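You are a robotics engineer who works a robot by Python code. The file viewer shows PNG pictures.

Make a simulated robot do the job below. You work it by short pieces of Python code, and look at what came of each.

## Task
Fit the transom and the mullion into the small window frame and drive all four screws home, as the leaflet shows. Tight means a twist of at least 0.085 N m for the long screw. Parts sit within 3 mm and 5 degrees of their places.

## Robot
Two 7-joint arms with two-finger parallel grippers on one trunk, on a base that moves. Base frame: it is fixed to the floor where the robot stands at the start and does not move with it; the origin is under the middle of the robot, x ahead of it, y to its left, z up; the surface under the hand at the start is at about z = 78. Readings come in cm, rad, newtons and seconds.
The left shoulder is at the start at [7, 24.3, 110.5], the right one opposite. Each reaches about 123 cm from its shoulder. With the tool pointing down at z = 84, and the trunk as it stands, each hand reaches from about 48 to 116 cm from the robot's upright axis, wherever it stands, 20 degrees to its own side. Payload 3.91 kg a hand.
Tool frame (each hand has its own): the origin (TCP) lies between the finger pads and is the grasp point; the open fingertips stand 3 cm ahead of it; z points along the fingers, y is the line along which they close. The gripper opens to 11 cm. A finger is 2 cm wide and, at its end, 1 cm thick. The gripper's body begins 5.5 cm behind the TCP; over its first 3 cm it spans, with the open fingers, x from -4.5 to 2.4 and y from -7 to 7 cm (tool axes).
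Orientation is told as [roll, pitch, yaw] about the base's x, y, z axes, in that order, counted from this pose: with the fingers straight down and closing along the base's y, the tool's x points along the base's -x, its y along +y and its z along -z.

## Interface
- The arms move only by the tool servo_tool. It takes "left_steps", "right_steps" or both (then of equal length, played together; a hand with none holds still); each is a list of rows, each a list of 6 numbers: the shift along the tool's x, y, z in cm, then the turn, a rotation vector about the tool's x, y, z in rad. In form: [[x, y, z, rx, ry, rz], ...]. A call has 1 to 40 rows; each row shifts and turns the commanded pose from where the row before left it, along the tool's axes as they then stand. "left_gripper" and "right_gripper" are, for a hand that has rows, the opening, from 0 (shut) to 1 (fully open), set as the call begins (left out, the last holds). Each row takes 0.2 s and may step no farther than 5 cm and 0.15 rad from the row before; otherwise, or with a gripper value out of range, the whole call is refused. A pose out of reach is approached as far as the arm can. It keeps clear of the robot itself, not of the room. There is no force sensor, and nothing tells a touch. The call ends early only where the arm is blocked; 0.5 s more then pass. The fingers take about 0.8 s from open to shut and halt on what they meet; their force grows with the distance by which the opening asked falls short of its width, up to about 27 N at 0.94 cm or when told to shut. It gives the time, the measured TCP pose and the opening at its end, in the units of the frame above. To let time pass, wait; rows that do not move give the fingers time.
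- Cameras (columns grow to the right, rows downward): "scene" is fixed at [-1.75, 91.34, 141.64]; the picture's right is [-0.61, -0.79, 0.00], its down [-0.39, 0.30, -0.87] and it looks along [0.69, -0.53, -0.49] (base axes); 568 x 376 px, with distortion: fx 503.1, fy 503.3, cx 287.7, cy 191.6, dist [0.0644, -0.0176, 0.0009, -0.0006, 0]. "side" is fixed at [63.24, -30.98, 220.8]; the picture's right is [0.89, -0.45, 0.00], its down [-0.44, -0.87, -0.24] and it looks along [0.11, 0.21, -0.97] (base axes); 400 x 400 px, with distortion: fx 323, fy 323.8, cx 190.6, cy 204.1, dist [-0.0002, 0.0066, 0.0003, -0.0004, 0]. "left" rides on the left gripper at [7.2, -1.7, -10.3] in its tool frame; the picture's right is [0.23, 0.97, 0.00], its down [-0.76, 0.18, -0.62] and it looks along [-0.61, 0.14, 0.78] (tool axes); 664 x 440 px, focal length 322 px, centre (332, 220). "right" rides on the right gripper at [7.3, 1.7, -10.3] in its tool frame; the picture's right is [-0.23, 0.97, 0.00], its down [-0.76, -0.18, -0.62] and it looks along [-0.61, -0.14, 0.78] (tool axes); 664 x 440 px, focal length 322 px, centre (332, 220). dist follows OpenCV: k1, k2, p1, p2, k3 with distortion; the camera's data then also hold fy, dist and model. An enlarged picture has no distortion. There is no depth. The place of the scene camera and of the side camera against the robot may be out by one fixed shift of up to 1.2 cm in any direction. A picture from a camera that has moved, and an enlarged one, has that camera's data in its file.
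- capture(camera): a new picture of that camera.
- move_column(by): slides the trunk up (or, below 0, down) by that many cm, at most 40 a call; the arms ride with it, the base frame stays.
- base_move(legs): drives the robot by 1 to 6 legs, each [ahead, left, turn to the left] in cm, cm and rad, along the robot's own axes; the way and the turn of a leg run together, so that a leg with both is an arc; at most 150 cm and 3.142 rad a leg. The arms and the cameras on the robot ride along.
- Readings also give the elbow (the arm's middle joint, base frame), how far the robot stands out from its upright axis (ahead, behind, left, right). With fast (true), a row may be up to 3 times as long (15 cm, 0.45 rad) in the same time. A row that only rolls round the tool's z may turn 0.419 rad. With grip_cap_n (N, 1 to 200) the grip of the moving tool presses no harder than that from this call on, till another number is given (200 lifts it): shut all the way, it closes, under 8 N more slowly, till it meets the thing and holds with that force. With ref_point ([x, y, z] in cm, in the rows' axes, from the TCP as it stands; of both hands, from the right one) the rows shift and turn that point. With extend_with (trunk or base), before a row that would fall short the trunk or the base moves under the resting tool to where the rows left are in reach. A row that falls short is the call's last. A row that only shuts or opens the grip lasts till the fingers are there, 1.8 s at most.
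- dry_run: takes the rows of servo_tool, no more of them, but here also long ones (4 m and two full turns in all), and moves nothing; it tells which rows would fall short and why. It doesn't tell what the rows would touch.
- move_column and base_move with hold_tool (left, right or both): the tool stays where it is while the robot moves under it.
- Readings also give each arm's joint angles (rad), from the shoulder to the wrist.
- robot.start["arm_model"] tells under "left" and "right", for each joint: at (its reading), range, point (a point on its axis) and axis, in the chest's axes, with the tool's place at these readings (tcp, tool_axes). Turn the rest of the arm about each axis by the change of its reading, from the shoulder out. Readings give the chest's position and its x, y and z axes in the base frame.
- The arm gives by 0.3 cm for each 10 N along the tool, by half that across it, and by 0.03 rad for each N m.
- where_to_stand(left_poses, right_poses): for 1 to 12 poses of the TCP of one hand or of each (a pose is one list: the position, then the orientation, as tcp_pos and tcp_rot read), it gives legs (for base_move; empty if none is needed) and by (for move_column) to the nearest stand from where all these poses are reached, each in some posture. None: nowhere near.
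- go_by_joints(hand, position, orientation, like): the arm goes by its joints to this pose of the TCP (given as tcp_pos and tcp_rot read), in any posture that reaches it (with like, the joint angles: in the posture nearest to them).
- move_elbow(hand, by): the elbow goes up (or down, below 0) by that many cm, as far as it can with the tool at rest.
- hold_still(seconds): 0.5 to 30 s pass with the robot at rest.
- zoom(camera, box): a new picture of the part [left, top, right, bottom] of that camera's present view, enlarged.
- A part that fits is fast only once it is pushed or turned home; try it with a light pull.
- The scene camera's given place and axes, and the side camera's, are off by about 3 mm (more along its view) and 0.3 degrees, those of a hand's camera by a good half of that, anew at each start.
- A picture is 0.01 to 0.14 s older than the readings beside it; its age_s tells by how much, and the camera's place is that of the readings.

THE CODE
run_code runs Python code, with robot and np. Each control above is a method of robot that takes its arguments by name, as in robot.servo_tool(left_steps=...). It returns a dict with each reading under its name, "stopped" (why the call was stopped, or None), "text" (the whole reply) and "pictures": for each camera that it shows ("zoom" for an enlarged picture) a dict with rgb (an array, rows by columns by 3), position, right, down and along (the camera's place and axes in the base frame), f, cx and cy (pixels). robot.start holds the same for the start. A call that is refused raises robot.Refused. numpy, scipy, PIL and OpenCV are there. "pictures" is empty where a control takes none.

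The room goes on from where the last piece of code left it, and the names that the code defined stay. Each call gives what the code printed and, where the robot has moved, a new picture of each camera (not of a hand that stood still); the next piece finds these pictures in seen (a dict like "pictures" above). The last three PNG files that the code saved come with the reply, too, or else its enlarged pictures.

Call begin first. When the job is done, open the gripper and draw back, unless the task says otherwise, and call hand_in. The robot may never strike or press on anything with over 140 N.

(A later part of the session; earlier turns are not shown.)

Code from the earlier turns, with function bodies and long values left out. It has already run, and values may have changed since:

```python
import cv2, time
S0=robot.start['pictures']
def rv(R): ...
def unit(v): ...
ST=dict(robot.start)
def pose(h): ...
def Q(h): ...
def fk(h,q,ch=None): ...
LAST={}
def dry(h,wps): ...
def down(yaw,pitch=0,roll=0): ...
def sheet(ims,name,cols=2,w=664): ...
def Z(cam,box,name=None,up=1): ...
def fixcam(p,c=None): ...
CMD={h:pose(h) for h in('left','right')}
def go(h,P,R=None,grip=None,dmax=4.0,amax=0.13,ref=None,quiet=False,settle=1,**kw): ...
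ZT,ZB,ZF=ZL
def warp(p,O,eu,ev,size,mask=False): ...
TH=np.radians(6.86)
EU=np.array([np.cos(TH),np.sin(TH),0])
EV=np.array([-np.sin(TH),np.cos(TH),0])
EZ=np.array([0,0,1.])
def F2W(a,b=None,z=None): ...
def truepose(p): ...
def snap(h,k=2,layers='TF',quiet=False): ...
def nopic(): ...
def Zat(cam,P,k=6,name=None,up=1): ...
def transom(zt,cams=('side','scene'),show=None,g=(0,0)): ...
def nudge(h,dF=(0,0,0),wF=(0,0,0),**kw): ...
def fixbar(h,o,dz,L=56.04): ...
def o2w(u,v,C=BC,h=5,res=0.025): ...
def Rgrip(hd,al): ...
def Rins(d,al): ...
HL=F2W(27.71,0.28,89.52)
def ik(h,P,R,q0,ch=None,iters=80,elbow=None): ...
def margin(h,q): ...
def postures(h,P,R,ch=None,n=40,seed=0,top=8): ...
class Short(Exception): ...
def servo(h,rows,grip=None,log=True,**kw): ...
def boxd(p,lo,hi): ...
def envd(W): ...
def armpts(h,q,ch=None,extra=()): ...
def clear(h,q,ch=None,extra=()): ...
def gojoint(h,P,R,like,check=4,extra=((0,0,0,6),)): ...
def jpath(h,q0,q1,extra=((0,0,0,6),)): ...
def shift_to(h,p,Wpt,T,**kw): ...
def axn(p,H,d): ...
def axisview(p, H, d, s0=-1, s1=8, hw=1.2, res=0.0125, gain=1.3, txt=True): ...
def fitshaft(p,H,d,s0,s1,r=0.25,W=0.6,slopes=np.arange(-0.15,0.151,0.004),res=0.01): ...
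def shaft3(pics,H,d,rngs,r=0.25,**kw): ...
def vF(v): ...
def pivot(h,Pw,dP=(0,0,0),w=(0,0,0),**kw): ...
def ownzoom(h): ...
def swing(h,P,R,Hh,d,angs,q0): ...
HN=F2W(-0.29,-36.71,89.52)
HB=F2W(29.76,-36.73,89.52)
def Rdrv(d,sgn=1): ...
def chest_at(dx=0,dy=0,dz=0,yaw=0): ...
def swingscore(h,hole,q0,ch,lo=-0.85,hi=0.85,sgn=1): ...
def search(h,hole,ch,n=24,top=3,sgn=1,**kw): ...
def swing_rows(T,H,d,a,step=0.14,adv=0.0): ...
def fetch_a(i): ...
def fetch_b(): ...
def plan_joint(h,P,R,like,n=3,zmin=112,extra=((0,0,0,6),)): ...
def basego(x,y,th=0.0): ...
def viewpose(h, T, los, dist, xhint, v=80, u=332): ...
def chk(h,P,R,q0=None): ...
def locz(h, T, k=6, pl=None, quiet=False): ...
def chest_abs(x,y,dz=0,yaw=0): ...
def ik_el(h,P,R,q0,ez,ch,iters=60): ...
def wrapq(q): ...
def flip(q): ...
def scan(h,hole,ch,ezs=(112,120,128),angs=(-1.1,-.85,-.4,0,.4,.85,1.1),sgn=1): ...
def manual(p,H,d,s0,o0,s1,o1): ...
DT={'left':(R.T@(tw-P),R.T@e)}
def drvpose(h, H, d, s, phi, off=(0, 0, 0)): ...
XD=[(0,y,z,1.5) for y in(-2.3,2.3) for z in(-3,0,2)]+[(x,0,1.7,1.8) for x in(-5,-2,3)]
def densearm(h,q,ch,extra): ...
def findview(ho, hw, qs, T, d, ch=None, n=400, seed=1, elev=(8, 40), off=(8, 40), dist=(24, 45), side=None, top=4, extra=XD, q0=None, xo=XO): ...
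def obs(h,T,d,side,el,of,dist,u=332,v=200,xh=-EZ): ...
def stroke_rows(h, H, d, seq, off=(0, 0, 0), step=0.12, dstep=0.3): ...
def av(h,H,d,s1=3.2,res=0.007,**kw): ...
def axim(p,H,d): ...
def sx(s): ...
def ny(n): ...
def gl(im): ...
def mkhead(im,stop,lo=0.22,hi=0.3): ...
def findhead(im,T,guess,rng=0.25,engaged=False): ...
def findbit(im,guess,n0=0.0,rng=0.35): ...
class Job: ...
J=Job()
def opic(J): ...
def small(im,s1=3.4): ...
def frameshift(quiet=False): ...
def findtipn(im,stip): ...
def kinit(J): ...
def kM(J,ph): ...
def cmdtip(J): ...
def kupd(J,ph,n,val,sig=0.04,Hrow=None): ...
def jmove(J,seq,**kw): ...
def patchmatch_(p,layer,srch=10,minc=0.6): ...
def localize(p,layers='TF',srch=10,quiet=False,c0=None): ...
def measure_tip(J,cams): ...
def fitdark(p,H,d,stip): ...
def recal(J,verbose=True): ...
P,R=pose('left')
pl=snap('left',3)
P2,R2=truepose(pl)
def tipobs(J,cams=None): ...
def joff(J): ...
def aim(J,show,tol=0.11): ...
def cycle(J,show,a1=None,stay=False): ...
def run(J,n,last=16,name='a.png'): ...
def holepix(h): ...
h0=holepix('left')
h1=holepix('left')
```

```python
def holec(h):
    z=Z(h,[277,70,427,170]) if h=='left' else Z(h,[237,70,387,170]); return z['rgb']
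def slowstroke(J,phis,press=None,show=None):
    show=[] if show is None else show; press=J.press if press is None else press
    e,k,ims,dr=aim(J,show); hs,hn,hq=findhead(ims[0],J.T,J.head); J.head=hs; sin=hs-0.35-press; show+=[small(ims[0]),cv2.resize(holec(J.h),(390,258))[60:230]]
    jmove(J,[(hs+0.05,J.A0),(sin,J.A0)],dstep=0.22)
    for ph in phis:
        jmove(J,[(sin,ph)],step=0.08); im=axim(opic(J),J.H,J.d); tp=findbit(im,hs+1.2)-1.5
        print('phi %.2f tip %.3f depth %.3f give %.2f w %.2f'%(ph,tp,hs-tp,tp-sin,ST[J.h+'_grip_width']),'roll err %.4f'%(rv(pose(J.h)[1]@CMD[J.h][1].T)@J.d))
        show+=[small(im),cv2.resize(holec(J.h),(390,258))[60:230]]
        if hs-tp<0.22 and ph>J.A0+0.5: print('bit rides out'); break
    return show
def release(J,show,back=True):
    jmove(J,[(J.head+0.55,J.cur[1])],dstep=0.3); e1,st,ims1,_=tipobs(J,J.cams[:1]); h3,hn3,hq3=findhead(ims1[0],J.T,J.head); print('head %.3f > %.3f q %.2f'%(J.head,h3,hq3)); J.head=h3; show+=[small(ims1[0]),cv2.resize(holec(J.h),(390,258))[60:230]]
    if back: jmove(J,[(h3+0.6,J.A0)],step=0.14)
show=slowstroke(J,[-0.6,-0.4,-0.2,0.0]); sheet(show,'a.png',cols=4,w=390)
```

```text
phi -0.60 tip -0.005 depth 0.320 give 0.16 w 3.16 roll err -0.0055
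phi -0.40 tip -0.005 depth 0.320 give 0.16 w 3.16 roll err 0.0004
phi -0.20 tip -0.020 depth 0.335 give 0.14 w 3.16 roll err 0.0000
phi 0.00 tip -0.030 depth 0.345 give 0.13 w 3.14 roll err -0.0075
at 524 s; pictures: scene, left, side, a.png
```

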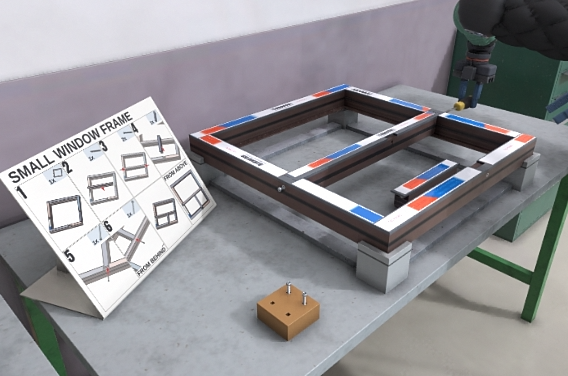

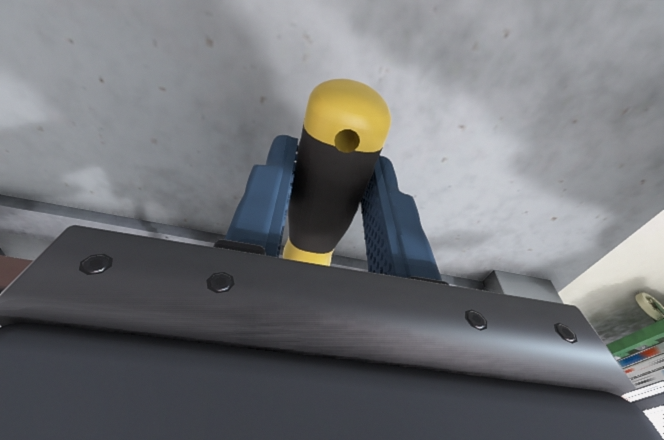

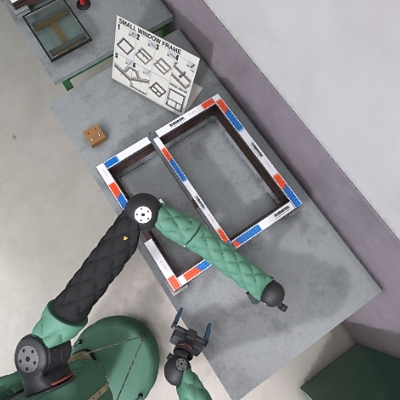

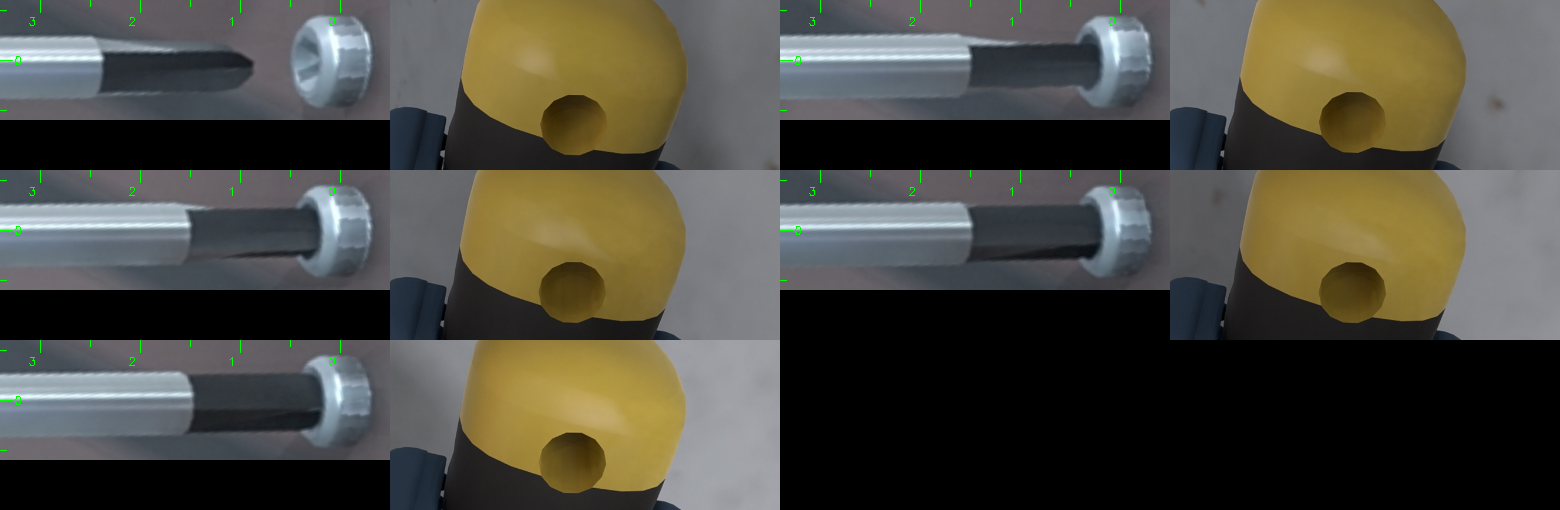

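```python
def contstroke(J,phis,show,ds=0.0):
    sin=J.cur[0]-ds; hs=J.head
    for ph in phis:
        jmove(J,[(sin,ph)],step=0.08); im=axim(opic(J),J.H,J.d); tp=findbit(im,hs+1.2)-1.5
        print('phi %.2f tip %.3f depth %.3f give %.2f w %.2f'%(ph,tp,hs-tp,tp-sin,ST[J.h+'_grip_width']),'roll err %.4f'%(rv(pose(J.h)[1]@CMD[J.h][1].T)@J.d))
        show+=[small(im),cv2.resize(holec(J.h),(390,258))[90:230]]
        if hs-tp<0.24 or ST[J.h+'_grip_width']>3.33: print('resistance'); return False
    return True
show=[]; ok=contstroke(J,[0.22,0.44,0.66,0.88],show,0.03)
if ok: release(J,show)
sheet(show,'a.png',cols=4,w=390)
```

```text
phi 0.22 tip -0.035 depth 0.350 give 0.16 w 3.15 roll err -0.0033
phi 0.44 tip -0.045 depth 0.360 give 0.15 w 3.15 roll err -0.0030
phi 0.66 tip -0.065 depth 0.380 give 0.13 w 3.15 roll err -0.0054
phi 0.88 tip -0.060 depth 0.375 give 0.13 w 3.15 roll err 0.0002
head 0.315 > 0.280 q 0.93
at 533 s; pictures: scene, left, side, a.png
```

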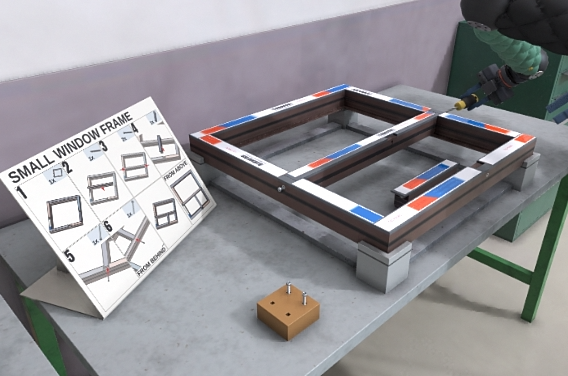

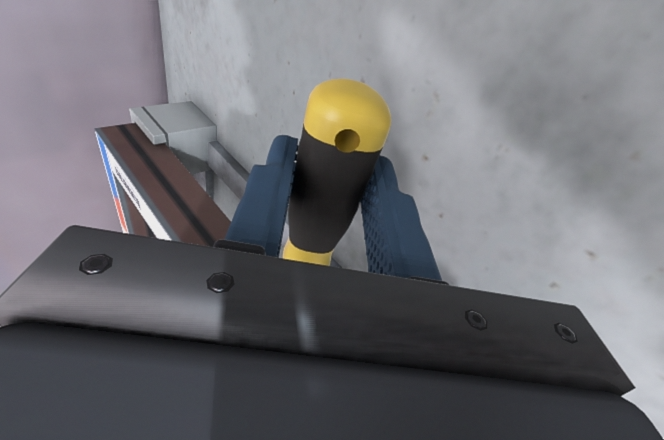

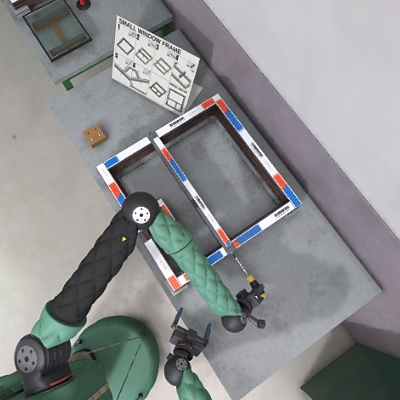

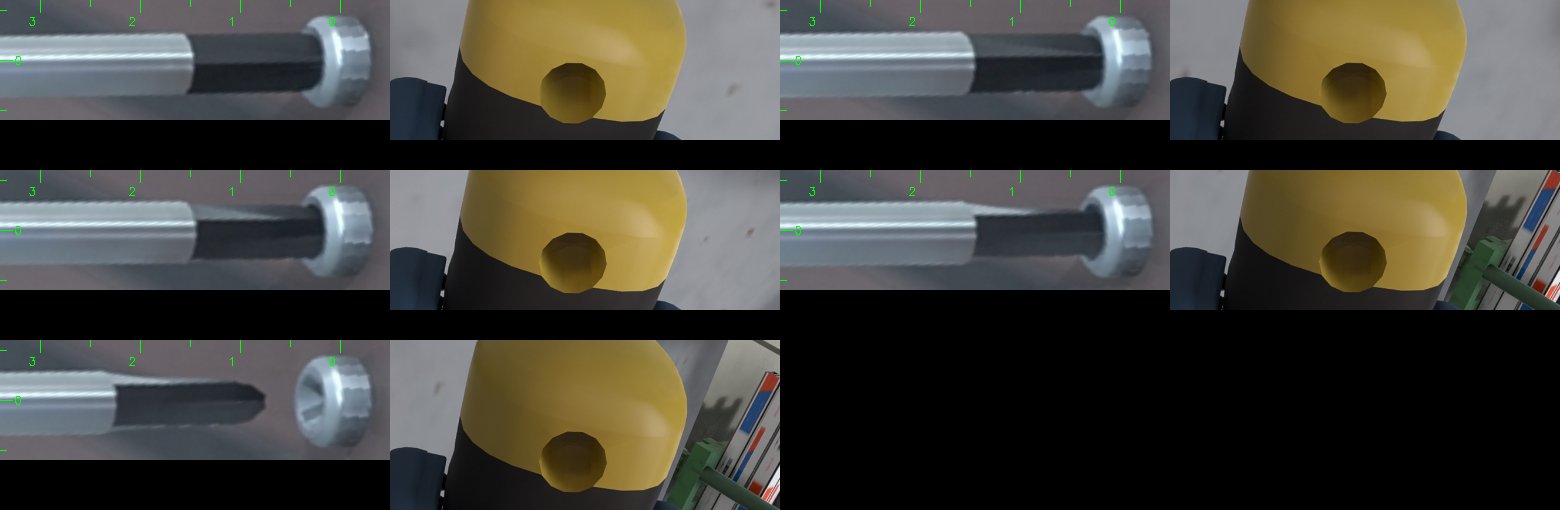

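```python
def stepstroke(J,press=None,n=8):
    show=slowstroke(J,[],press); ok=contstroke(J,np.linspace(J.A0,J.A1,n+1)[1:],show,0.02)
    if ok: release(J,show)
    return ok,show
ok,show=stepstroke(J); sheet([s[:140] for s in show],'a.png',cols=4,w=390); o=transom(ZF,cams=('side',))
```

```text
phi -0.59 tip -0.050 depth 0.330 give 0.17 w 3.15 roll err 0.0022
phi -0.38 tip -0.055 depth 0.335 give 0.17 w 3.15 roll err 0.0010
phi -0.17 tip -0.060 depth 0.340 give 0.16 w 3.15 roll err -0.0046
phi 0.04 tip -0.075 depth 0.355 give 0.15 w 3.15 roll err 0.0018
phi 0.25 tip -0.090 depth 0.370 give 0.13 w 3.15 roll err -0.0039
phi 0.46 tip -0.085 depth 0.365 give 0.14 w 3.15 roll err -0.0055
phi 0.67 tip -0.095 depth 0.375 give 0.13 w 3.15 roll err 0.0011
phi 0.88 tip -0.100 depth 0.380 give 0.12 w 3.15 roll err 0.0003
head 0.280 > 0.255 q 0.94
left end [0.038 0.094 0.   ] right end [-0.055  0.13   0.   ]
at 549 s; pictures: scene, side, a.png
```

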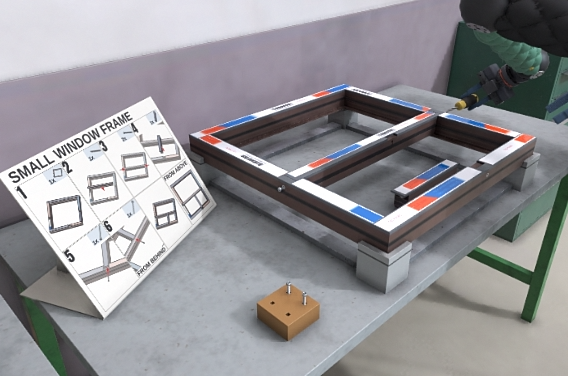

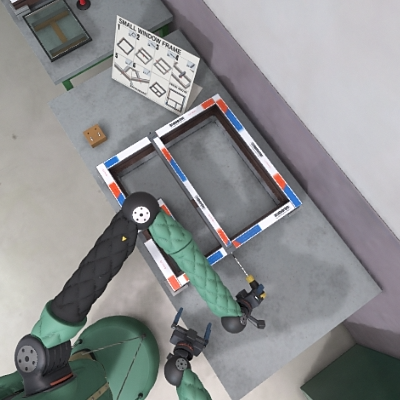

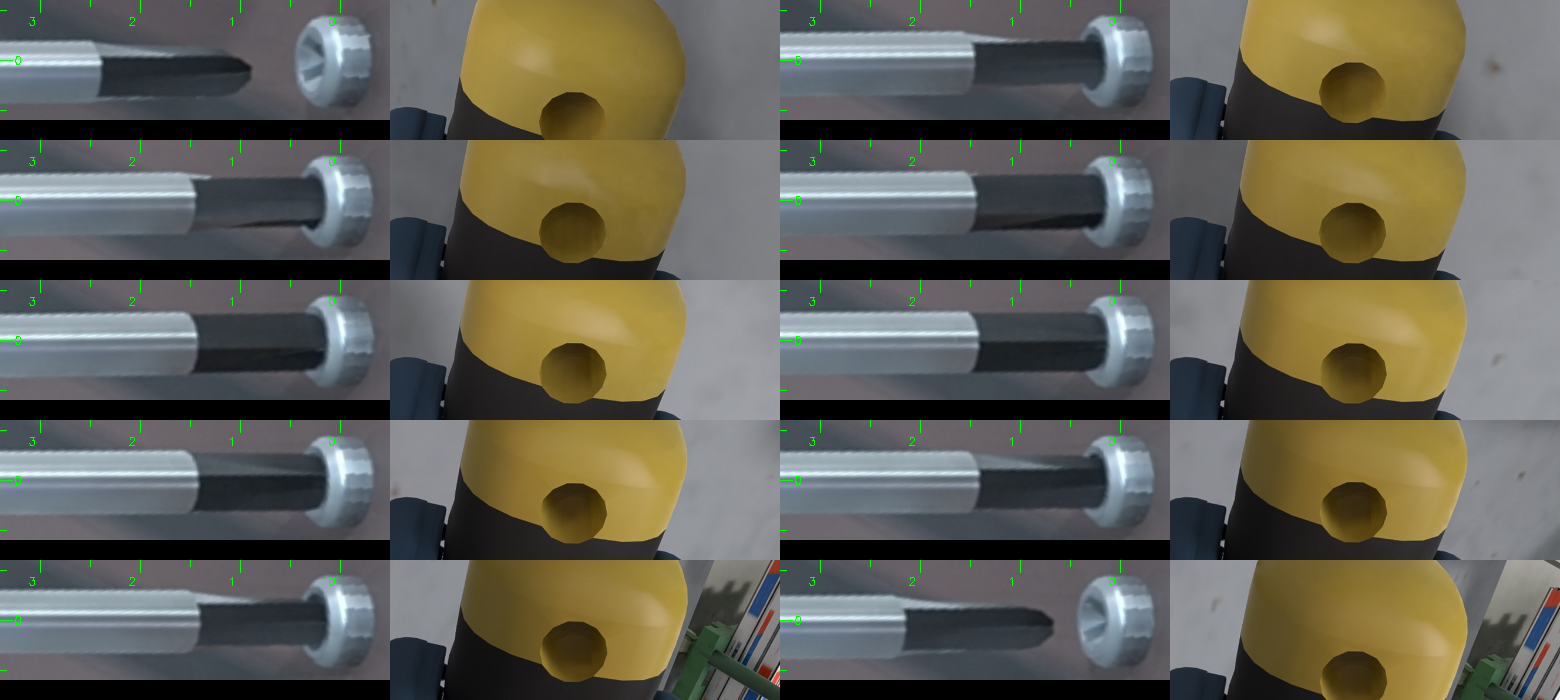

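```python
ok,show=stepstroke(J,n=7); o=transom(ZF,cams=('side',))
if ok: ok,show=stepstroke(J,n=7); o=transom(ZF,cams=('side',))
sheet([s[:140] for s in show[-12:]],'a.png',cols=4,w=390)
```

```text
phi -0.56 tip -0.060 depth 0.315 give 0.18 w 3.15 roll err 0.0027
phi -0.32 tip -0.060 depth 0.315 give 0.18 w 3.15 roll err -0.0003
phi -0.08 tip -0.065 depth 0.320 give 0.18 w 3.15 roll err -0.0020
phi 0.16 tip -0.075 depth 0.330 give 0.17 w 3.15 roll err -0.0010
phi 0.40 tip -0.075 depth 0.330 give 0.17 w 3.15 roll err -0.0011
phi 0.64 tip -0.085 depth 0.340 give 0.16 w 3.15 roll err -0.0038
phi 0.88 tip -0.090 depth 0.345 give 0.15 w 3.15 roll err -0.0022
head 0.255 > 0.255 q 0.95
left end [0.038 0.055 0.   ] right end [-0.055  0.093  0.   ]
phi -0.56 tip -0.065 depth 0.325 give 0.17 w 3.15 roll err -0.0033
phi -0.32 tip -0.065 depth 0.325 give 0.17 w 3.15 roll err 0.0010
phi -0.08 tip -0.070 depth 0.330 give 0.17 w 3.15 roll err 0.0001
phi 0.16 tip -0.075 depth 0.335 give 0.16 w 3.15 roll err -0.0000
phi 0.40 tip -0.085 depth 0.345 give 0.15 w 3.15 roll err -0.0002
phi 0.64 tip -0.080 depth 0.340 give 0.16 w 3.15 roll err -0.0002
phi 0.88 tip -0.085 depth 0.345 give 0.15 w 3.15 roll err 0.0032
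head 0.260 > 0.255 q 0.95
left end [0.042 0.021 0.   ] right end [-0.055  0.055  0.   ]
at 579 s; pictures: scene, side, a.png
```

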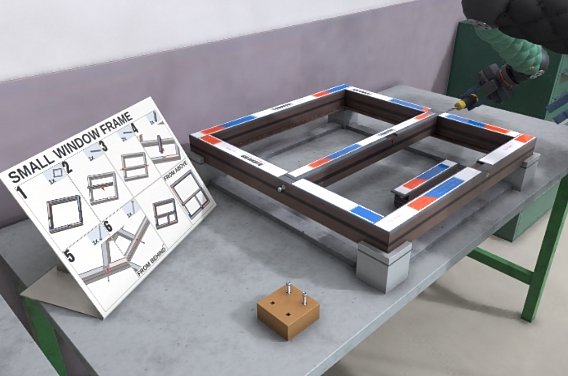

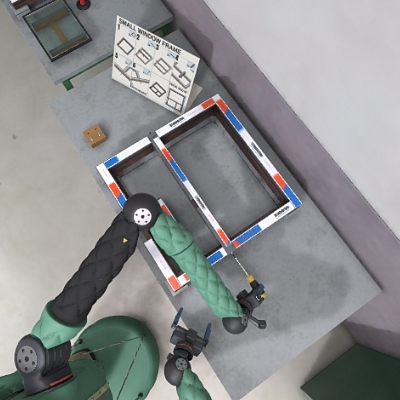

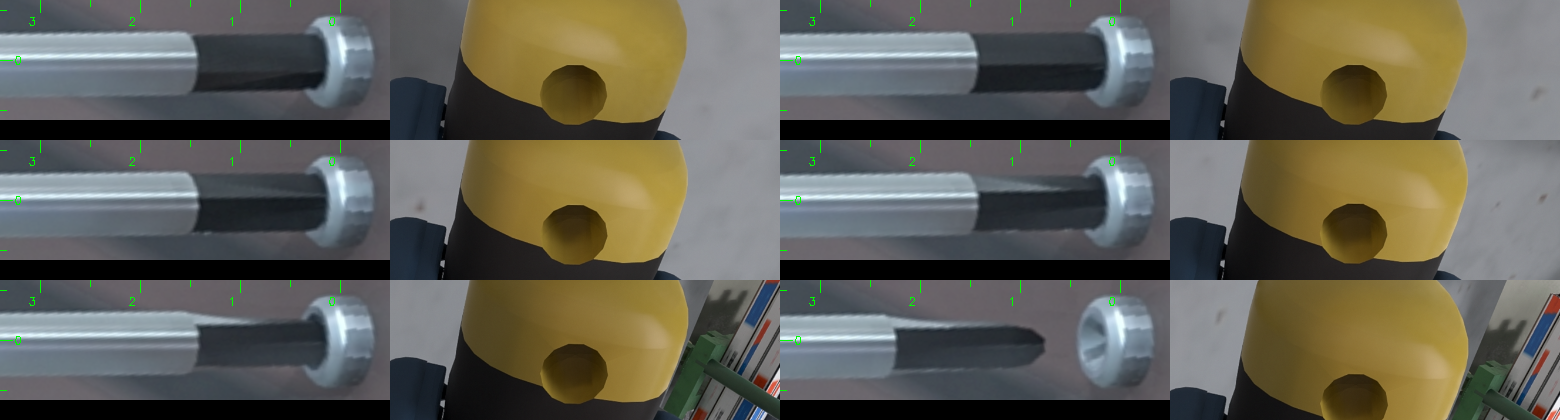

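```python
ok,show=stepstroke(J,n=7); o=transom(ZF,cams=('side',))
if ok: ok,show=stepstroke(J,n=7); o=transom(ZF,cams=('side',))
sheet([s[:140] for s in show[-12:]],'a.png',cols=4,w=390)
```

```text
phi -0.56 tip -0.065 depth 0.325 give 0.17 w 3.15 roll err 0.0008
phi -0.32 tip -0.065 depth 0.325 give 0.17 w 3.15 roll err -0.0017
phi -0.08 tip -0.075 depth 0.335 give 0.16 w 3.15 roll err 0.0013
phi 0.16 tip -0.075 depth 0.335 give 0.16 w 3.15 roll err 0.0000
phi 0.40 tip -0.080 depth 0.340 give 0.16 w 3.15 roll err -0.0032
phi 0.64 tip -0.085 depth 0.345 give 0.15 w 3.15 roll err -0.0023
phi 0.88 tip -0.090 depth 0.350 give 0.15 w 3.15 roll err -0.0038
head 0.260 > 0.255 q 0.94
left end [-0.048  0.017  0.   ] right end [-0.057  0.052  0.   ]
phi -0.56 tip -0.065 depth 0.320 give 0.18 w 3.15 roll err -0.0012
phi -0.32 tip -0.070 depth 0.325 give 0.17 w 3.15 roll err -0.0039
phi -0.08 tip -0.075 depth 0.330 give 0.17 w 3.15 roll err -0.0058
phi 0.16 tip -0.080 depth 0.335 give 0.16 w 3.15 roll err -0.0070
phi 0.40 tip -0.085 depth 0.340 give 0.16 w 3.15 roll err -0.0042
phi 0.64 tip -0.085 depth 0.340 give 0.16 w 3.15 roll err -0.0081
phi 0.88 tip -0.085 depth 0.340 give 0.16 w 3.15 roll err -0.0067
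head 0.255 > 0.255 q 0.94
left end [-0.057  0.015  0.   ] right end [-0.059  0.051  0.   ]
at 606 s; pictures: scene, side, a.png
```

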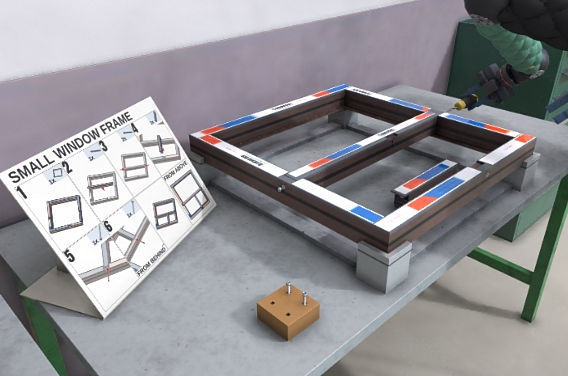

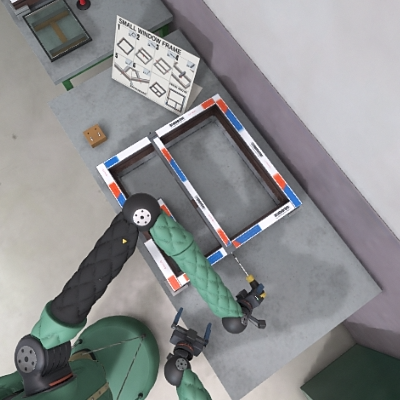

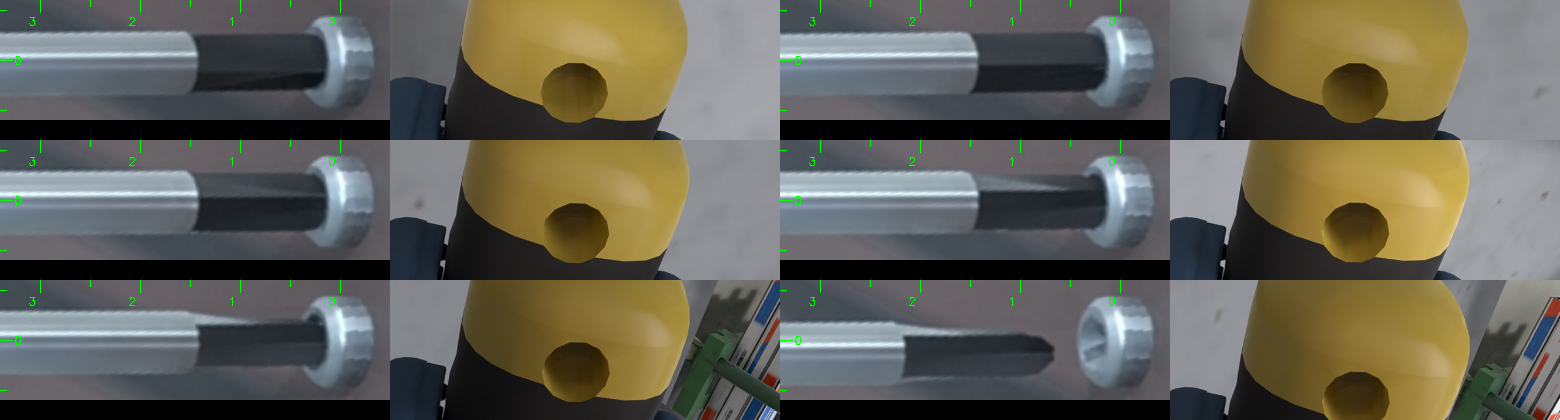

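```python
def handlepos(h):
    z=Z(h,[293,72,404,146] if h=='left' else [260,72,371,146]); z2=Z(h,[293,105,404,179] if h=='left' else [260,105,371,179]); return z['rgb'],z2['rgb']
def handroll(J):
    pl=snap(J.h,3,quiet=True); P,R=truepose(pl); return float(rv(R@CMD[J.h][1].T)@J.d),vF(P-CMD[J.h][0]).round(2),pl['nin']
def faceim(J,p=None):
    p=p or opic(J); u=np.cross(J.d,EZ); C=J.H+J.axis-J.d*J.head
    im=warp(p,C-u*0.6+EZ*0.6,u*0.005,-EZ*0.005,(240,240)); return (255*(im/255.)**(1/1.2)).astype(np.uint8)
f0=faceim(J); show=slowstroke(J,[-0.45,-0.1]); r1=handroll(J); hA=handlepos('left')[1]
release(J,show,back=False); r2=handroll(J); hB=handlepos('left')[1]; f1=faceim(J)
print(r1,r2)
sheet([f0,f1],'a.png',w=300); sheet([hA,hB,np.clip(128+3*(hA.astype(int)-hB),0,255).astype(np.uint8)],'b.png',cols=3,w=500)
```

```text
phi -0.45 tip -0.050 depth 0.305 give 0.17 w 3.23 roll err -0.0205
phi -0.10 tip -0.050 depth 0.305 give 0.17 w 3.30 roll err -0.0189
head 0.255 > 0.360 q 0.50
(-0.01847025524570516, array([ 0.03, -0.13,  0.12]), 28) (-0.007205098272237008, array([0.01, 0.66, 0.03]), 31)
at 612 s; pictures: scene, left, side, a.png, b.png
```

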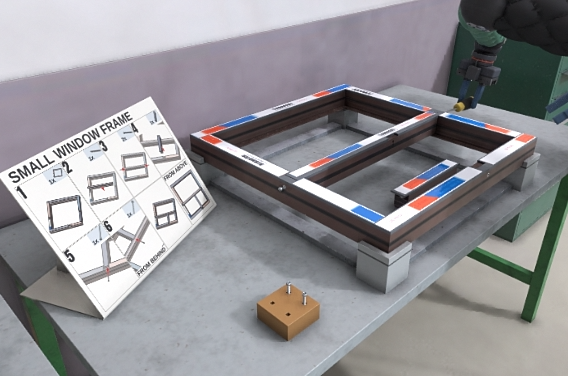

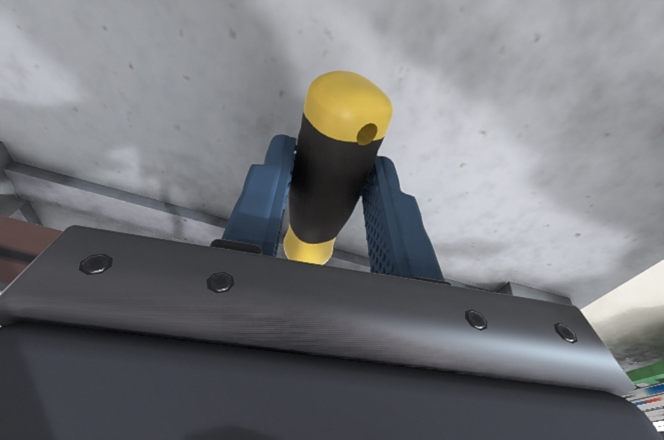

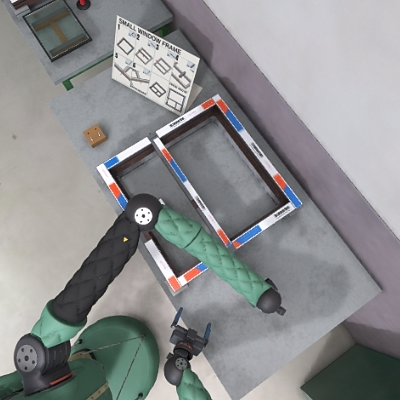

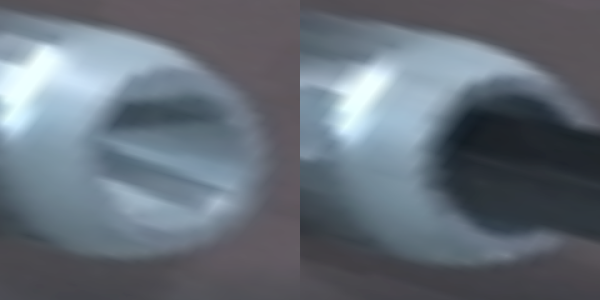

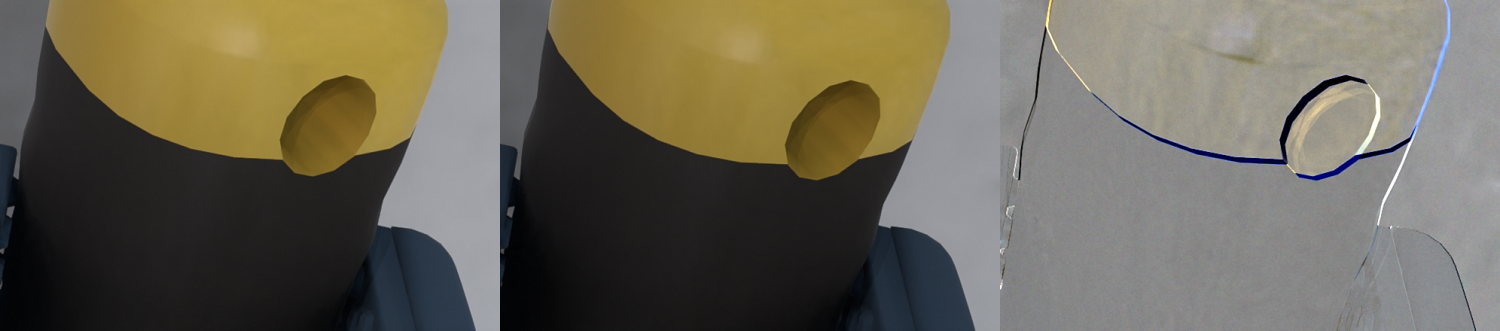

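```python
J.head=0.255
print('before',vF(pose('left')[0]-CMD['left'][0]))
jmove(J,[(0.2,-0.1)],dstep=0.2); print('neutral',handroll(J)); ims=[small(axim(opic(J),J.H,J.d))]
jmove(J,[(0.2,-0.18)],step=0.03); print('untwisted',handroll(J)); ims+=[small(axim(opic(J),J.H,J.d))]
jmove(J,[(0.7,-0.18)],dstep=0.15); print('out',handroll(J)); ims+=[small(axim(opic(J),J.H,J.d))]
sheet(ims,'a.png',cols=3,w=390); frameshift();
```

```text
before [ 0.145  0.798 -0.117]
neutral (-0.007324479050867686, array([-0.03,  0.05,  0.05]), 28)
untwisted (-0.002822675700775522, array([-0.13, -0.11,  0.08]), 25)
out (-0.0019231657859124804, array([-0.11,  0.04, -0.02]), 26)
frame shift a,b,turn [-0.048 -0.11   0.   ] 64
at 616 s; pictures: scene, left, side, a.png
```

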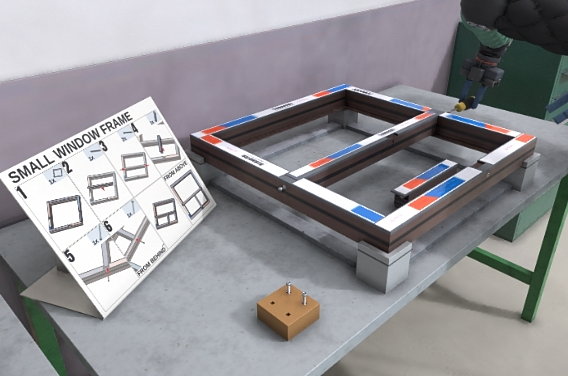

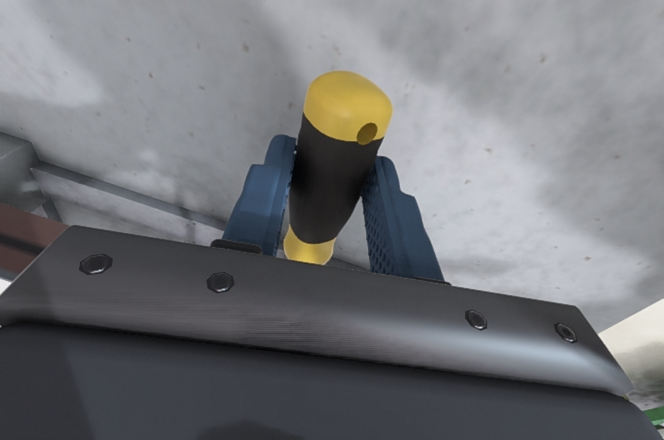

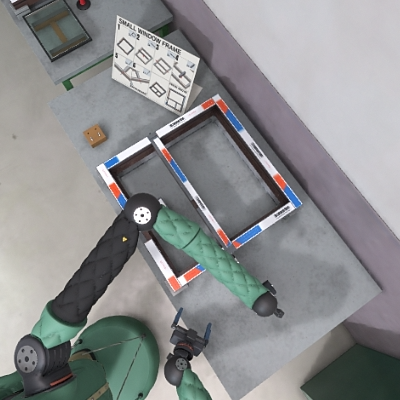

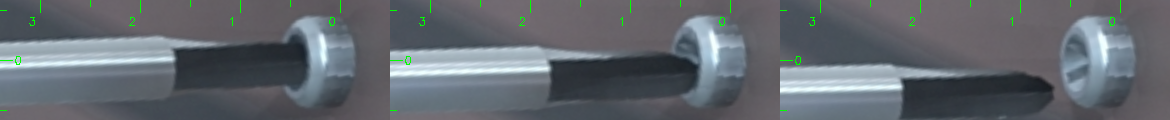

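```python
jmove(J,[(3,-0.18),(3,0)],dstep=1); nudge('left',(0,-2,17),dmax=3)
def los(cam,T,h,q,ch,extra=XD):
    W,r=densearm(h,q,ch,extra); o=fixcam(dict(S0[cam],cam=cam))['position']; u=unit(o-T); t=np.clip((W-T)@u,2,None); return float((np.linalg.norm(W-T-t[:,None]*u,axis=1)-r).min())
def scan2(h,H,d,ch,q0,ez,angs):
    o=[];q=np.array(q0,float); 
    q=ik_el(h,*drvpose(h,H,d,1.2,np.mean(angs)),q,ez,ch)
    if q is None: return print(ez,'none')
    qm=wrapq(q)
    for a in angs:
        q=ik_el(h,*drvpose(h,H,d,1.2,a),qm,ez,ch)
        if q is None: print('  ',a,'none'); continue
        W,r=densearm(h,q,ch,XD[:6]); print('  %5.2f'%a,q.round(2),'m %.2f'%margin(h,q),fk(h,q,ch)[2][3].round(0),'env %.1f scene %.1f side %.1f'%(min((x-r).min() for x in envd(W).values()),los('scene',H-d*2,h,q,ch),los('side',H-d*2,h,q,ch)))
for b_,ez,q0 in(((0,0,0,0),133,[-0.7,2.24,0.33,1.75,-1.1,1.04,2.1]),((8,-8,0,0),133,[-0.7,2.24,0.33,1.75,-1.1,1.04,2.1]),((10,0,15,0),140,[-0.7,2.24,0.33,1.75,-1.1,1.04,2.1]),((10,0,0,0),122,[1.9,1.1,-2,1.8,-1.4,1.3,2.2]),((10,10,0,0),122,[1.9,1.1,-2,1.8,-1.4,1.3,2.2])):
    print(b_,ez); scan2('left',HL,-EV,chest_abs(*b_),q0,ez,(-0.8,-0.55,0.1,0.88,1.1))
nopic()
```

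```text
left at [ 85.83 -49.11 108.12] err [-0.053  0.085 -0.   ] [0.003 0.005 0.   ] w 3.3 q [ 2.05  0.56 -1.94  1.57 -1.22  1.58 -0.37]
(0, 0, 0, 0) 133
  -0.80 [-0.99  2.59  0.12  1.3  -0.37  1.67  1.66] m -0.02 [ 48.  52. 133.] env 6.1 scene 7.0 side 10.0
  -0.55 [-0.91  2.41  0.3   1.43 -0.61  1.48  1.81] m 0.15 [ 42.  59. 133.] env 8.4 scene 7.0 side 10.0
   0.10 [-0.67  2.17  0.3   1.79 -1.11  0.92  2.08] m 0.40 [ 30.  68. 133.] env 9.3 scene 3.8 side 9.9
   0.88 [-0.47  2.09 -0.01  2.09 -2.72  0.43  3.39] m -0.39 [ 23.  71. 133.] env 8.0 scene -3.0 side 9.9
   1.10 [-0.5   2.11 -0.07  2.13 -3.32  0.59  3.91] m -0.91 [ 24.  70. 133.] env 7.8 scene -5.0 side 9.9
(8, -8, 0, 0) 133
  -0.80 [-0.87  2.38  0.13  1.43 -0.58  1.68  1.69] m 0.19 [ 48.  53. 133.] env 6.1 scene 7.0 side 10.0
  -0.55 [-0.76  2.25  0.19  1.55 -0.74  1.5   1.79] m 0.32 [ 42.  57. 133.] env 8.4 scene 7.0 side 10.0
   0.10 [-0.38  2.07  0.    1.86 -1.13  0.93  1.96] m 0.50 [ 28.  63. 133.] env 9.3 scene 4.1 side 9.9
   0.88 [-0.07  2.03 -0.44  2.14 -2.78  0.31  3.32] m -0.32 [ 20.  65. 133.] env 8.0 scene -3.5 side 9.9
   1.10 [-0.12  2.04 -0.49  2.17 -3.55  0.48  4.  ] m -1.00 [ 21.  65. 133.] env 7.7 scene -3.4 side 9.9
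(10, 0, 15, 0) 140
  -0.80 [-1.11  2.37  0.28  1.51 -0.62  1.46  1.81] m 0.05 [ 54.  61. 140.] env 6.1 scene 7.0 side 10.0
  -0.55 [-1.03  2.23  0.36  1.64 -0.83  1.28  1.93] m 0.12 [ 48.  66. 140.] env 8.4 scene 7.0 side 10.0
   0.10 [-0.77  2.01  0.23  1.96 -1.45  0.77  2.27] m 0.38 [ 36.  72. 140.] env 9.3 scene 4.1 side 9.9
   0.88 [-0.64  1.97 -0.12  2.18 -3.29  0.59  3.77] m -0.77 [ 33.  74. 140.] env 8.0 scene -2.4 side 9.9
   1.10 [-0.76  2.03 -0.13  2.19 -3.68  0.83  4.09] m -1.09 [ 36.  72. 140.] env 7.8 scene -2.9 side 9.9
(10, 0, 0, 0) 122
  -0.80 [ 2.07  1.06 -2.42  1.59 -0.85  1.84  2.11] m 0.15 [ 44.  70. 122.] env 6.1 scene -2.1 side 10.0
  -0.55 [ 2.16  1.14 -2.41  1.7  -0.99  1.67  2.13] m 0.16 [ 40.  72. 122.] env 8.4 scene -3.8 side 10.0
   0.10 [ 2.59  1.31 -2.75  2.01 -1.41  1.17  2.24] m -0.19 [ 28.  76. 122.] env 9.3 scene -2.7 side 9.9
   0.88 [ 3.28  1.33 -3.61  2.28 -2.52  0.6   2.94] m -1.04 [ 19.  77. 122.] env 8.0 scene -2.7 side 9.9
   1.10 [ 3.28  1.33 -3.7   2.31 -3.1   0.6   3.39] m -1.14 [ 19.  77. 122.] env 7.7 scene -1.3 side 9.9
(10, 10, 0, 0) 122
  -0.80 [ 2.02  0.99 -2.32  1.69 -0.78  1.76  2.26] m 0.24 [ 47.  77. 122.] env 6.1 scene -4.5 side 10.0
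  -0.55 [ 2.07  1.07 -2.29  1.8  -0.95  1.6   2.3 ] m 0.27 [ 43.  80. 122.] env 8.4 scene -5.2 side 10.0
   0.10 [ 2.32  1.24 -2.45  2.11 -1.46  1.17  2.46] m 0.11 [ 34.  84. 122.] env 9.3 scene -2.9 side 9.9
   0.88 [ 2.7   1.31 -3.01  2.39 -2.63  0.8   3.15] m -0.45 [ 27.  86. 122.] env 8.0 scene -2.4 side 9.9
   1.10 [ 2.68  1.3  -3.1   2.42 -3.08  0.85  3.45] m -0.53 [ 27.  86. 122.] env 7.8 scene -0.9 side 9.9
at 620 s; pictures: scene, left, side, n.png
```

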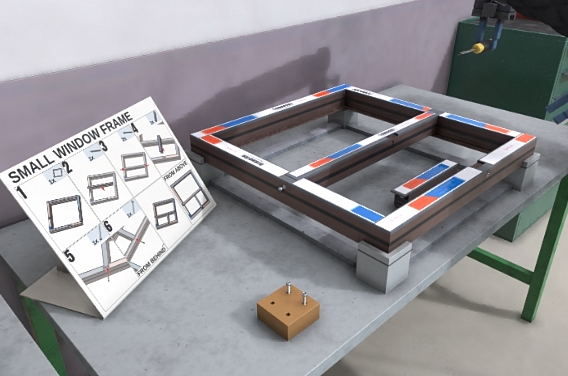

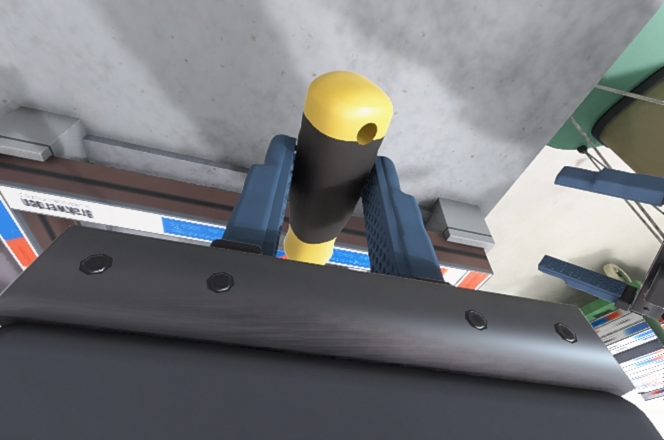

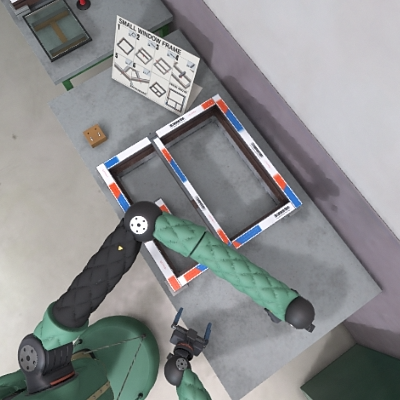

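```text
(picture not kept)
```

```python
DT['right']=(np.array([-16.46,0,2.7]),unit([-1,0,0.05]))
for b_,ez in(((8,25,0,0),120),((0,25,0,0.2),120),((0,25,0,0.2),108),((-5,35,0,0.2),120),((8,12,0,0.4),120),((8,12,0,0.4),110)):
    print(b_,ez); scan2('right',HL,-EV,chest_abs(*b_),[1.87,0.3,-1.9,1.6,-1.27,1.25,-0.19],ez,(-0.8,0.1,0.88))
for b_,ez in(((-22,10,0,0),115),((-22,25,0,0),115),((-10,35,0,-0.3),115)):
    print('N',b_,ez); scan2('right',HN,EU,chest_abs(*b_),[1.7,0.7,-1.7,2.1,-1.5,1.5,-1.8],ez,(-0.8,-0.5,0.1,0.88,1.15))
for b_,ez in(((12,0,0,0),120),((12,10,0,0),120),((15,-10,0,0.2),120)):
    print('B',b_,ez); scan2('right',HB,-EU,chest_abs(*b_),[1.78,0.34,-1.9,1.4,-1.33,1.36,0.88],ez,(-1.05,-0.8,0,0.6,0.88))
```

```text
(8, 25, 0, 0) 120
  -0.80 [ 1.78 -0.16 -2.05  1.14 -0.5   1.7  -0.62] m 0.24 [ 67.  12. 120.] env 6.5 scene 6.9 side -5.5
   0.10 [ 1.76  0.01 -1.78  1.62 -1.49  1.4  -0.09] m 0.41 [ 68.   3. 120.] env 9.6 scene 3.7 side -2.3
   0.88 [ 1.77 -0.02 -1.88  1.9  -2.33  1.52  0.39] m 0.38 [ 68.   5. 120.] env 8.1 scene -3.5 side 2.9
(0, 25, 0, 0.2) 120
  -0.80 [ 1.78  0.03 -2.13  1.07 -0.48  1.75 -0.68] m 0.26 [ 64.  14. 120.] env 6.5 scene 6.9 side -2.8
   0.10 [ 1.77  0.23 -1.83  1.59 -1.49  1.39 -0.16] m 0.61 [ 65.   4. 120.] env 9.6 scene 3.7 side -0.4
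   0.88 [ 1.77  0.22 -1.93  1.88 -2.34  1.47  0.35] m 0.52 [ 65.   4. 120.] env 8.1 scene -3.5 side 5.0
(0, 25, 0, 0.2) 108
  -0.80 [ 1.53  0.11 -1.63  1.07 -0.89  1.93 -0.45] m 0.08 [ 65.  10. 108.] env 6.5 scene 6.9 side -5.4
   0.10 [ 1.52  0.25 -1.51  1.59 -1.73  1.65 -0.17] m 0.35 [ 66.   3. 108.] env 9.6 scene 3.7 side -0.5
   0.88 [ 1.53  0.27 -1.68  1.88 -2.51  1.65  0.15] m 0.35 [ 66.   1. 108.] env 8.1 scene -3.5 side 6.5
(-5, 35, 0, 0.2) 120
  -0.80 [ 1.79  0.17 -2.14  1.1  -0.56  1.8  -0.76] m 0.21 [ 60.  17. 120.] env 6.5 scene 6.9 side 0.5
   0.10 [ 1.78  0.39 -1.85  1.64 -1.5   1.38 -0.27] m 0.63 [ 60.   5. 120.] env 9.6 scene 3.7 side 2.9
   0.88 [ 1.79  0.41 -1.97  1.95 -2.39  1.39  0.27] m 0.47 [ 59.   4. 120.] env 8.1 scene -3.5 side 8.7
(8, 12, 0, 0.4) 120
  -0.80 [ 1.78  0.12 -2.08  1.19 -0.46  1.61 -0.49] m 0.40 [ 74.   9. 120.] env 6.5 scene 6.9 side -1.2
   0.10 [ 1.77  0.24 -1.82  1.62 -1.49  1.42  0.06] m 0.59 [ 76.   3. 120.] env 9.6 scene 3.7 side -4.9
   0.88 [ 1.77  0.17 -1.93  1.85 -2.25  1.63  0.49] m 0.38 [ 75.   7. 120.] env 8.1 scene -3.5 side -1.9
(8, 12, 0, 0.4) 110
  -0.80 [ 1.57  0.19 -1.7   1.19 -0.77  1.74 -0.3 ] m 0.26 [ 76.   6. 110.] env 6.5 scene 6.9 side 1.2
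   0.10 [ 1.56  0.26 -1.56  1.62 -1.68  1.63  0.06] m 0.37 [ 77.   3. 110.] env 9.6 scene 3.7 side -5.1
   0.88 [ 1.57  0.22 -1.72  1.85 -2.42  1.79  0.33] m 0.22 [ 77.   5. 110.] env 8.1 scene -3.5 side 0.0
N (-22, 10, 0, 0) 115
  -0.80 [ 1.69  0.6  -1.84  2.24 -1.73  2.15 -1.67] m -0.14 [ 31. -42. 115.] env 13.6 scene 6.1 side 9.2
  -0.50 [ 1.69  0.72 -1.76  2.27 -1.7   1.91 -1.74] m 0.09 [ 28. -48. 115.] env 13.9 scene 7.0 side 9.2
   0.10 [ 1.73  0.97 -1.75  2.3  -1.55  1.36 -1.95] m 0.22 [ 18. -58. 115.] env 14.9 scene 8.3 side 9.2
   0.88 [ 1.84  1.19 -2.05  2.23 -0.88  0.69 -2.65] m 0.28 [  8. -64. 115.] env 13.6 scene 8.4 side 9.2
   1.15 [ 1.87  1.2  -2.19  2.19 -0.37  0.62 -3.16] m -0.16 [  7. -64. 115.] env 12.7 scene 8.4 side 9.2
N (-22, 25, 0, 0) 115
  -0.80 [ 1.73  0.92 -1.91  2.33 -1.94  2.1  -1.94] m -0.09 [ 20. -41. 115.] env 13.6 scene 6.1 side 9.2
  -0.50 [ 1.75  1.04 -1.84  2.33 -1.83  1.86 -2.02] m 0.14 [ 15. -45. 115.] env 13.9 scene 7.0 side 9.2
   0.10 [ 1.86  1.26 -1.9   2.28 -1.52  1.36 -2.26] m 0.24 [  4. -50. 115.] env 14.9 scene 8.3 side 9.2
   0.88 [ 2.15  1.39 -2.37  2.13 -0.72  0.92 -2.95] m 0.05 [ -4. -53. 115.] env 13.6 scene 8.4 side 9.2
   1.15 [ 2.17  1.38 -2.5   2.07 -0.34  0.92 -3.28] m -0.28 [ -3. -53. 115.] env 12.7 scene 8.4 side 9.2
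N (-10, 35, 0, -0.3) 115
  -0.80 [ 1.72  0.86 -1.9   2.43 -2.07  2.06 -2.08] m -0.05 [ 14. -39. 115.] env 13.6 scene 6.1 side 9.2
  -0.50 [ 1.74  0.98 -1.82  2.41 -1.91  1.82 -2.17] m 0.10 [  8. -41. 115.] env 13.9 scene 7.0 side 9.2
   0.10 [ 1.8   1.18 -1.84  2.31 -1.5   1.37 -2.45] m 0.21 [ -3. -44. 115.] env 14.9 scene 8.3 side 9.2
   0.88 [ 1.92  1.28 -2.13  2.11 -0.69  1.07 -3.09] m -0.09 [ -8. -44. 115.] env 13.6 scene 8.4 side 9.2
   1.15 [ 1.92  1.26 -2.24  2.04 -0.36  1.09 -3.35] m -0.35 [ -8. -44. 115.] env 12.7 scene 8.4 side 9.2
B (12, 0, 0, 0) 120
  -1.05 [ 1.81  0.48 -2.19  1.37  0.    0.88 -0.13] m 0.38 [ 67. -47. 120.] env 2.1 scene 10.1 side 9.4
  -0.80 [ 1.8   0.48 -2.08  1.39 -0.43  0.89  0.22] m 0.49 [ 68. -47. 120.] env 4.3 scene 10.1 side 9.4
   0.00 [ 1.78  0.32 -1.9   1.36 -1.28  1.39  0.84] m 0.62 [ 70. -39. 120.] env 9.1 scene 10.1 side 6.0
   0.60 [ 1.78  0.13 -1.98  1.26 -1.56  1.79  0.95] m 0.21 [ 72. -28. 120.] env 8.1 scene 10.0 side -0.9
   0.88 [ 1.78  0.02 -2.09  1.2  -1.64  1.94  0.94] m 0.07 [ 72. -23. 120.] env 6.3 scene 10.0 side -3.7
B (12, 10, 0, 0) 120
  -1.05 [ 1.83  0.59 -2.22  1.38 -0.02  0.98 -0.18] m 0.35 [ 64. -43. 120.] env 2.1 scene 10.1 side 9.4
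  -0.80 [ 1.82  0.6  -2.11  1.41 -0.43  0.97  0.14] m 0.46 [ 64. -43. 120.] env 4.3 scene 10.1 side 9.4
   0.00 [ 1.79  0.47 -1.92  1.43 -1.31  1.4   0.77] m 0.61 [ 68. -36. 120.] env 9.1 scene 10.1 side 4.6
   0.60 [ 1.78  0.29 -1.97  1.38 -1.63  1.79  0.91] m 0.22 [ 71. -27. 120.] env 8.1 scene 10.0 side -1.9
   0.88 [ 1.78  0.2  -2.06  1.34 -1.74  1.94  0.93] m 0.07 [ 72. -23. 120.] env 6.3 scene 10.0 side -4.0
B (15, -10, 0, 0.2) 120
  -1.05 [ 1.83  0.66 -2.17  1.58 -0.08  0.67 -0.02] m 0.39 [ 75. -55. 120.] env 2.1 scene 10.1 side 9.4
  -0.80 [ 1.82  0.65 -2.07  1.58 -0.58  0.74  0.43] m 0.49 [ 76. -54. 120.] env 4.3 scene 10.1 side 9.4
   0.00 [ 1.79  0.46 -1.9   1.5  -1.31  1.39  1.05] m 0.62 [ 79. -44. 120.] env 9.1 scene 10.1 side 9.4
   0.60 [ 1.78  0.25 -1.97  1.36 -1.51  1.84  1.12] m 0.16 [ 80. -33. 120.] env 8.1 scene 10.0 side 3.9
   0.88 [ 1.78  0.15 -2.07  1.29 -1.56  2.01  1.11] m -0.00 [ 80. -27. 120.] env 6.3 scene 10.0 side 1.3
at 620 s; pictures: none, as the robot has not moved
```

```python
go('right',[52,-66,112],down(-0.2),dmax=3)
DT['left']=(np.array([-16.3,-0.4,3.3]),unit(np.array([-16.3,-0.4,3.3])-np.array([0,0,1.65])))
def laypose(h,tipW,dvec):
    t,e=DT[h]
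    def fr(a,b): b=unit(b-a*(a@b)); return np.c_[a,b,np.cross(a,b)]
    R=fr(unit(dvec),-EZ)@fr(e,np.array([0,0,1.])).T; return tipW-R@t,R
PL=laypose('left',F2W(41,-39.3,79.1),-EV-EZ*0.04); print(PL[0])
wps=[([86,-14,108],down(TH+np.pi/2+0.15)),([88,4,107],down(TH+np.pi)),(PL[0]+EZ*24,PL[1]),PL]
print(dry('left',wps))
for w in wps[:3]: go('left',*w,quiet=True)
go('left',PL[0]+EZ*3,PL[1],dmax=2.5,settle=3); pl=snap('left'); chk('left',*PL); nopic()
```

```text
right at [ 51.77 -66.38 111.98] err [-0.23 -0.38 -0.02] [-0.002 -0.003  0.001] w 10.99 q [ 2.28  0.68 -1.86  2.24 -1.04  1.4  -1.66]
[91.946 12.592 81.402]
every row is in reach
left at [91.82 12.71 84.61] err [-0.126  0.118  0.208] [ 0.002 -0.001 -0.002] w 3.3 q [ 1.86  1.17 -2.14  1.2  -1.3   1.31  1.82]
loc left [11, 0] inl 7 med px 0.31 d [ 0.03  0.03  0.05 -0.03  0.03  0.01] sd [0.03  0.036 0.033]
 true-cmd [-0.095  0.087  0.272] [ 0.48 -0.13 -0.37]
[92. 13. 81.] [ 1.79  1.13 -2.14  1.14 -1.26  1.26  1.79] el [ 44.  15. 114.] {'table': -0.2, 'frame': 4.0, 'jig': 17.3, 'leaf': 22.3, 'wall': 28.5, 'arm': 43.9}
at 634 s; pictures: scene, right, left, side, n.png
```

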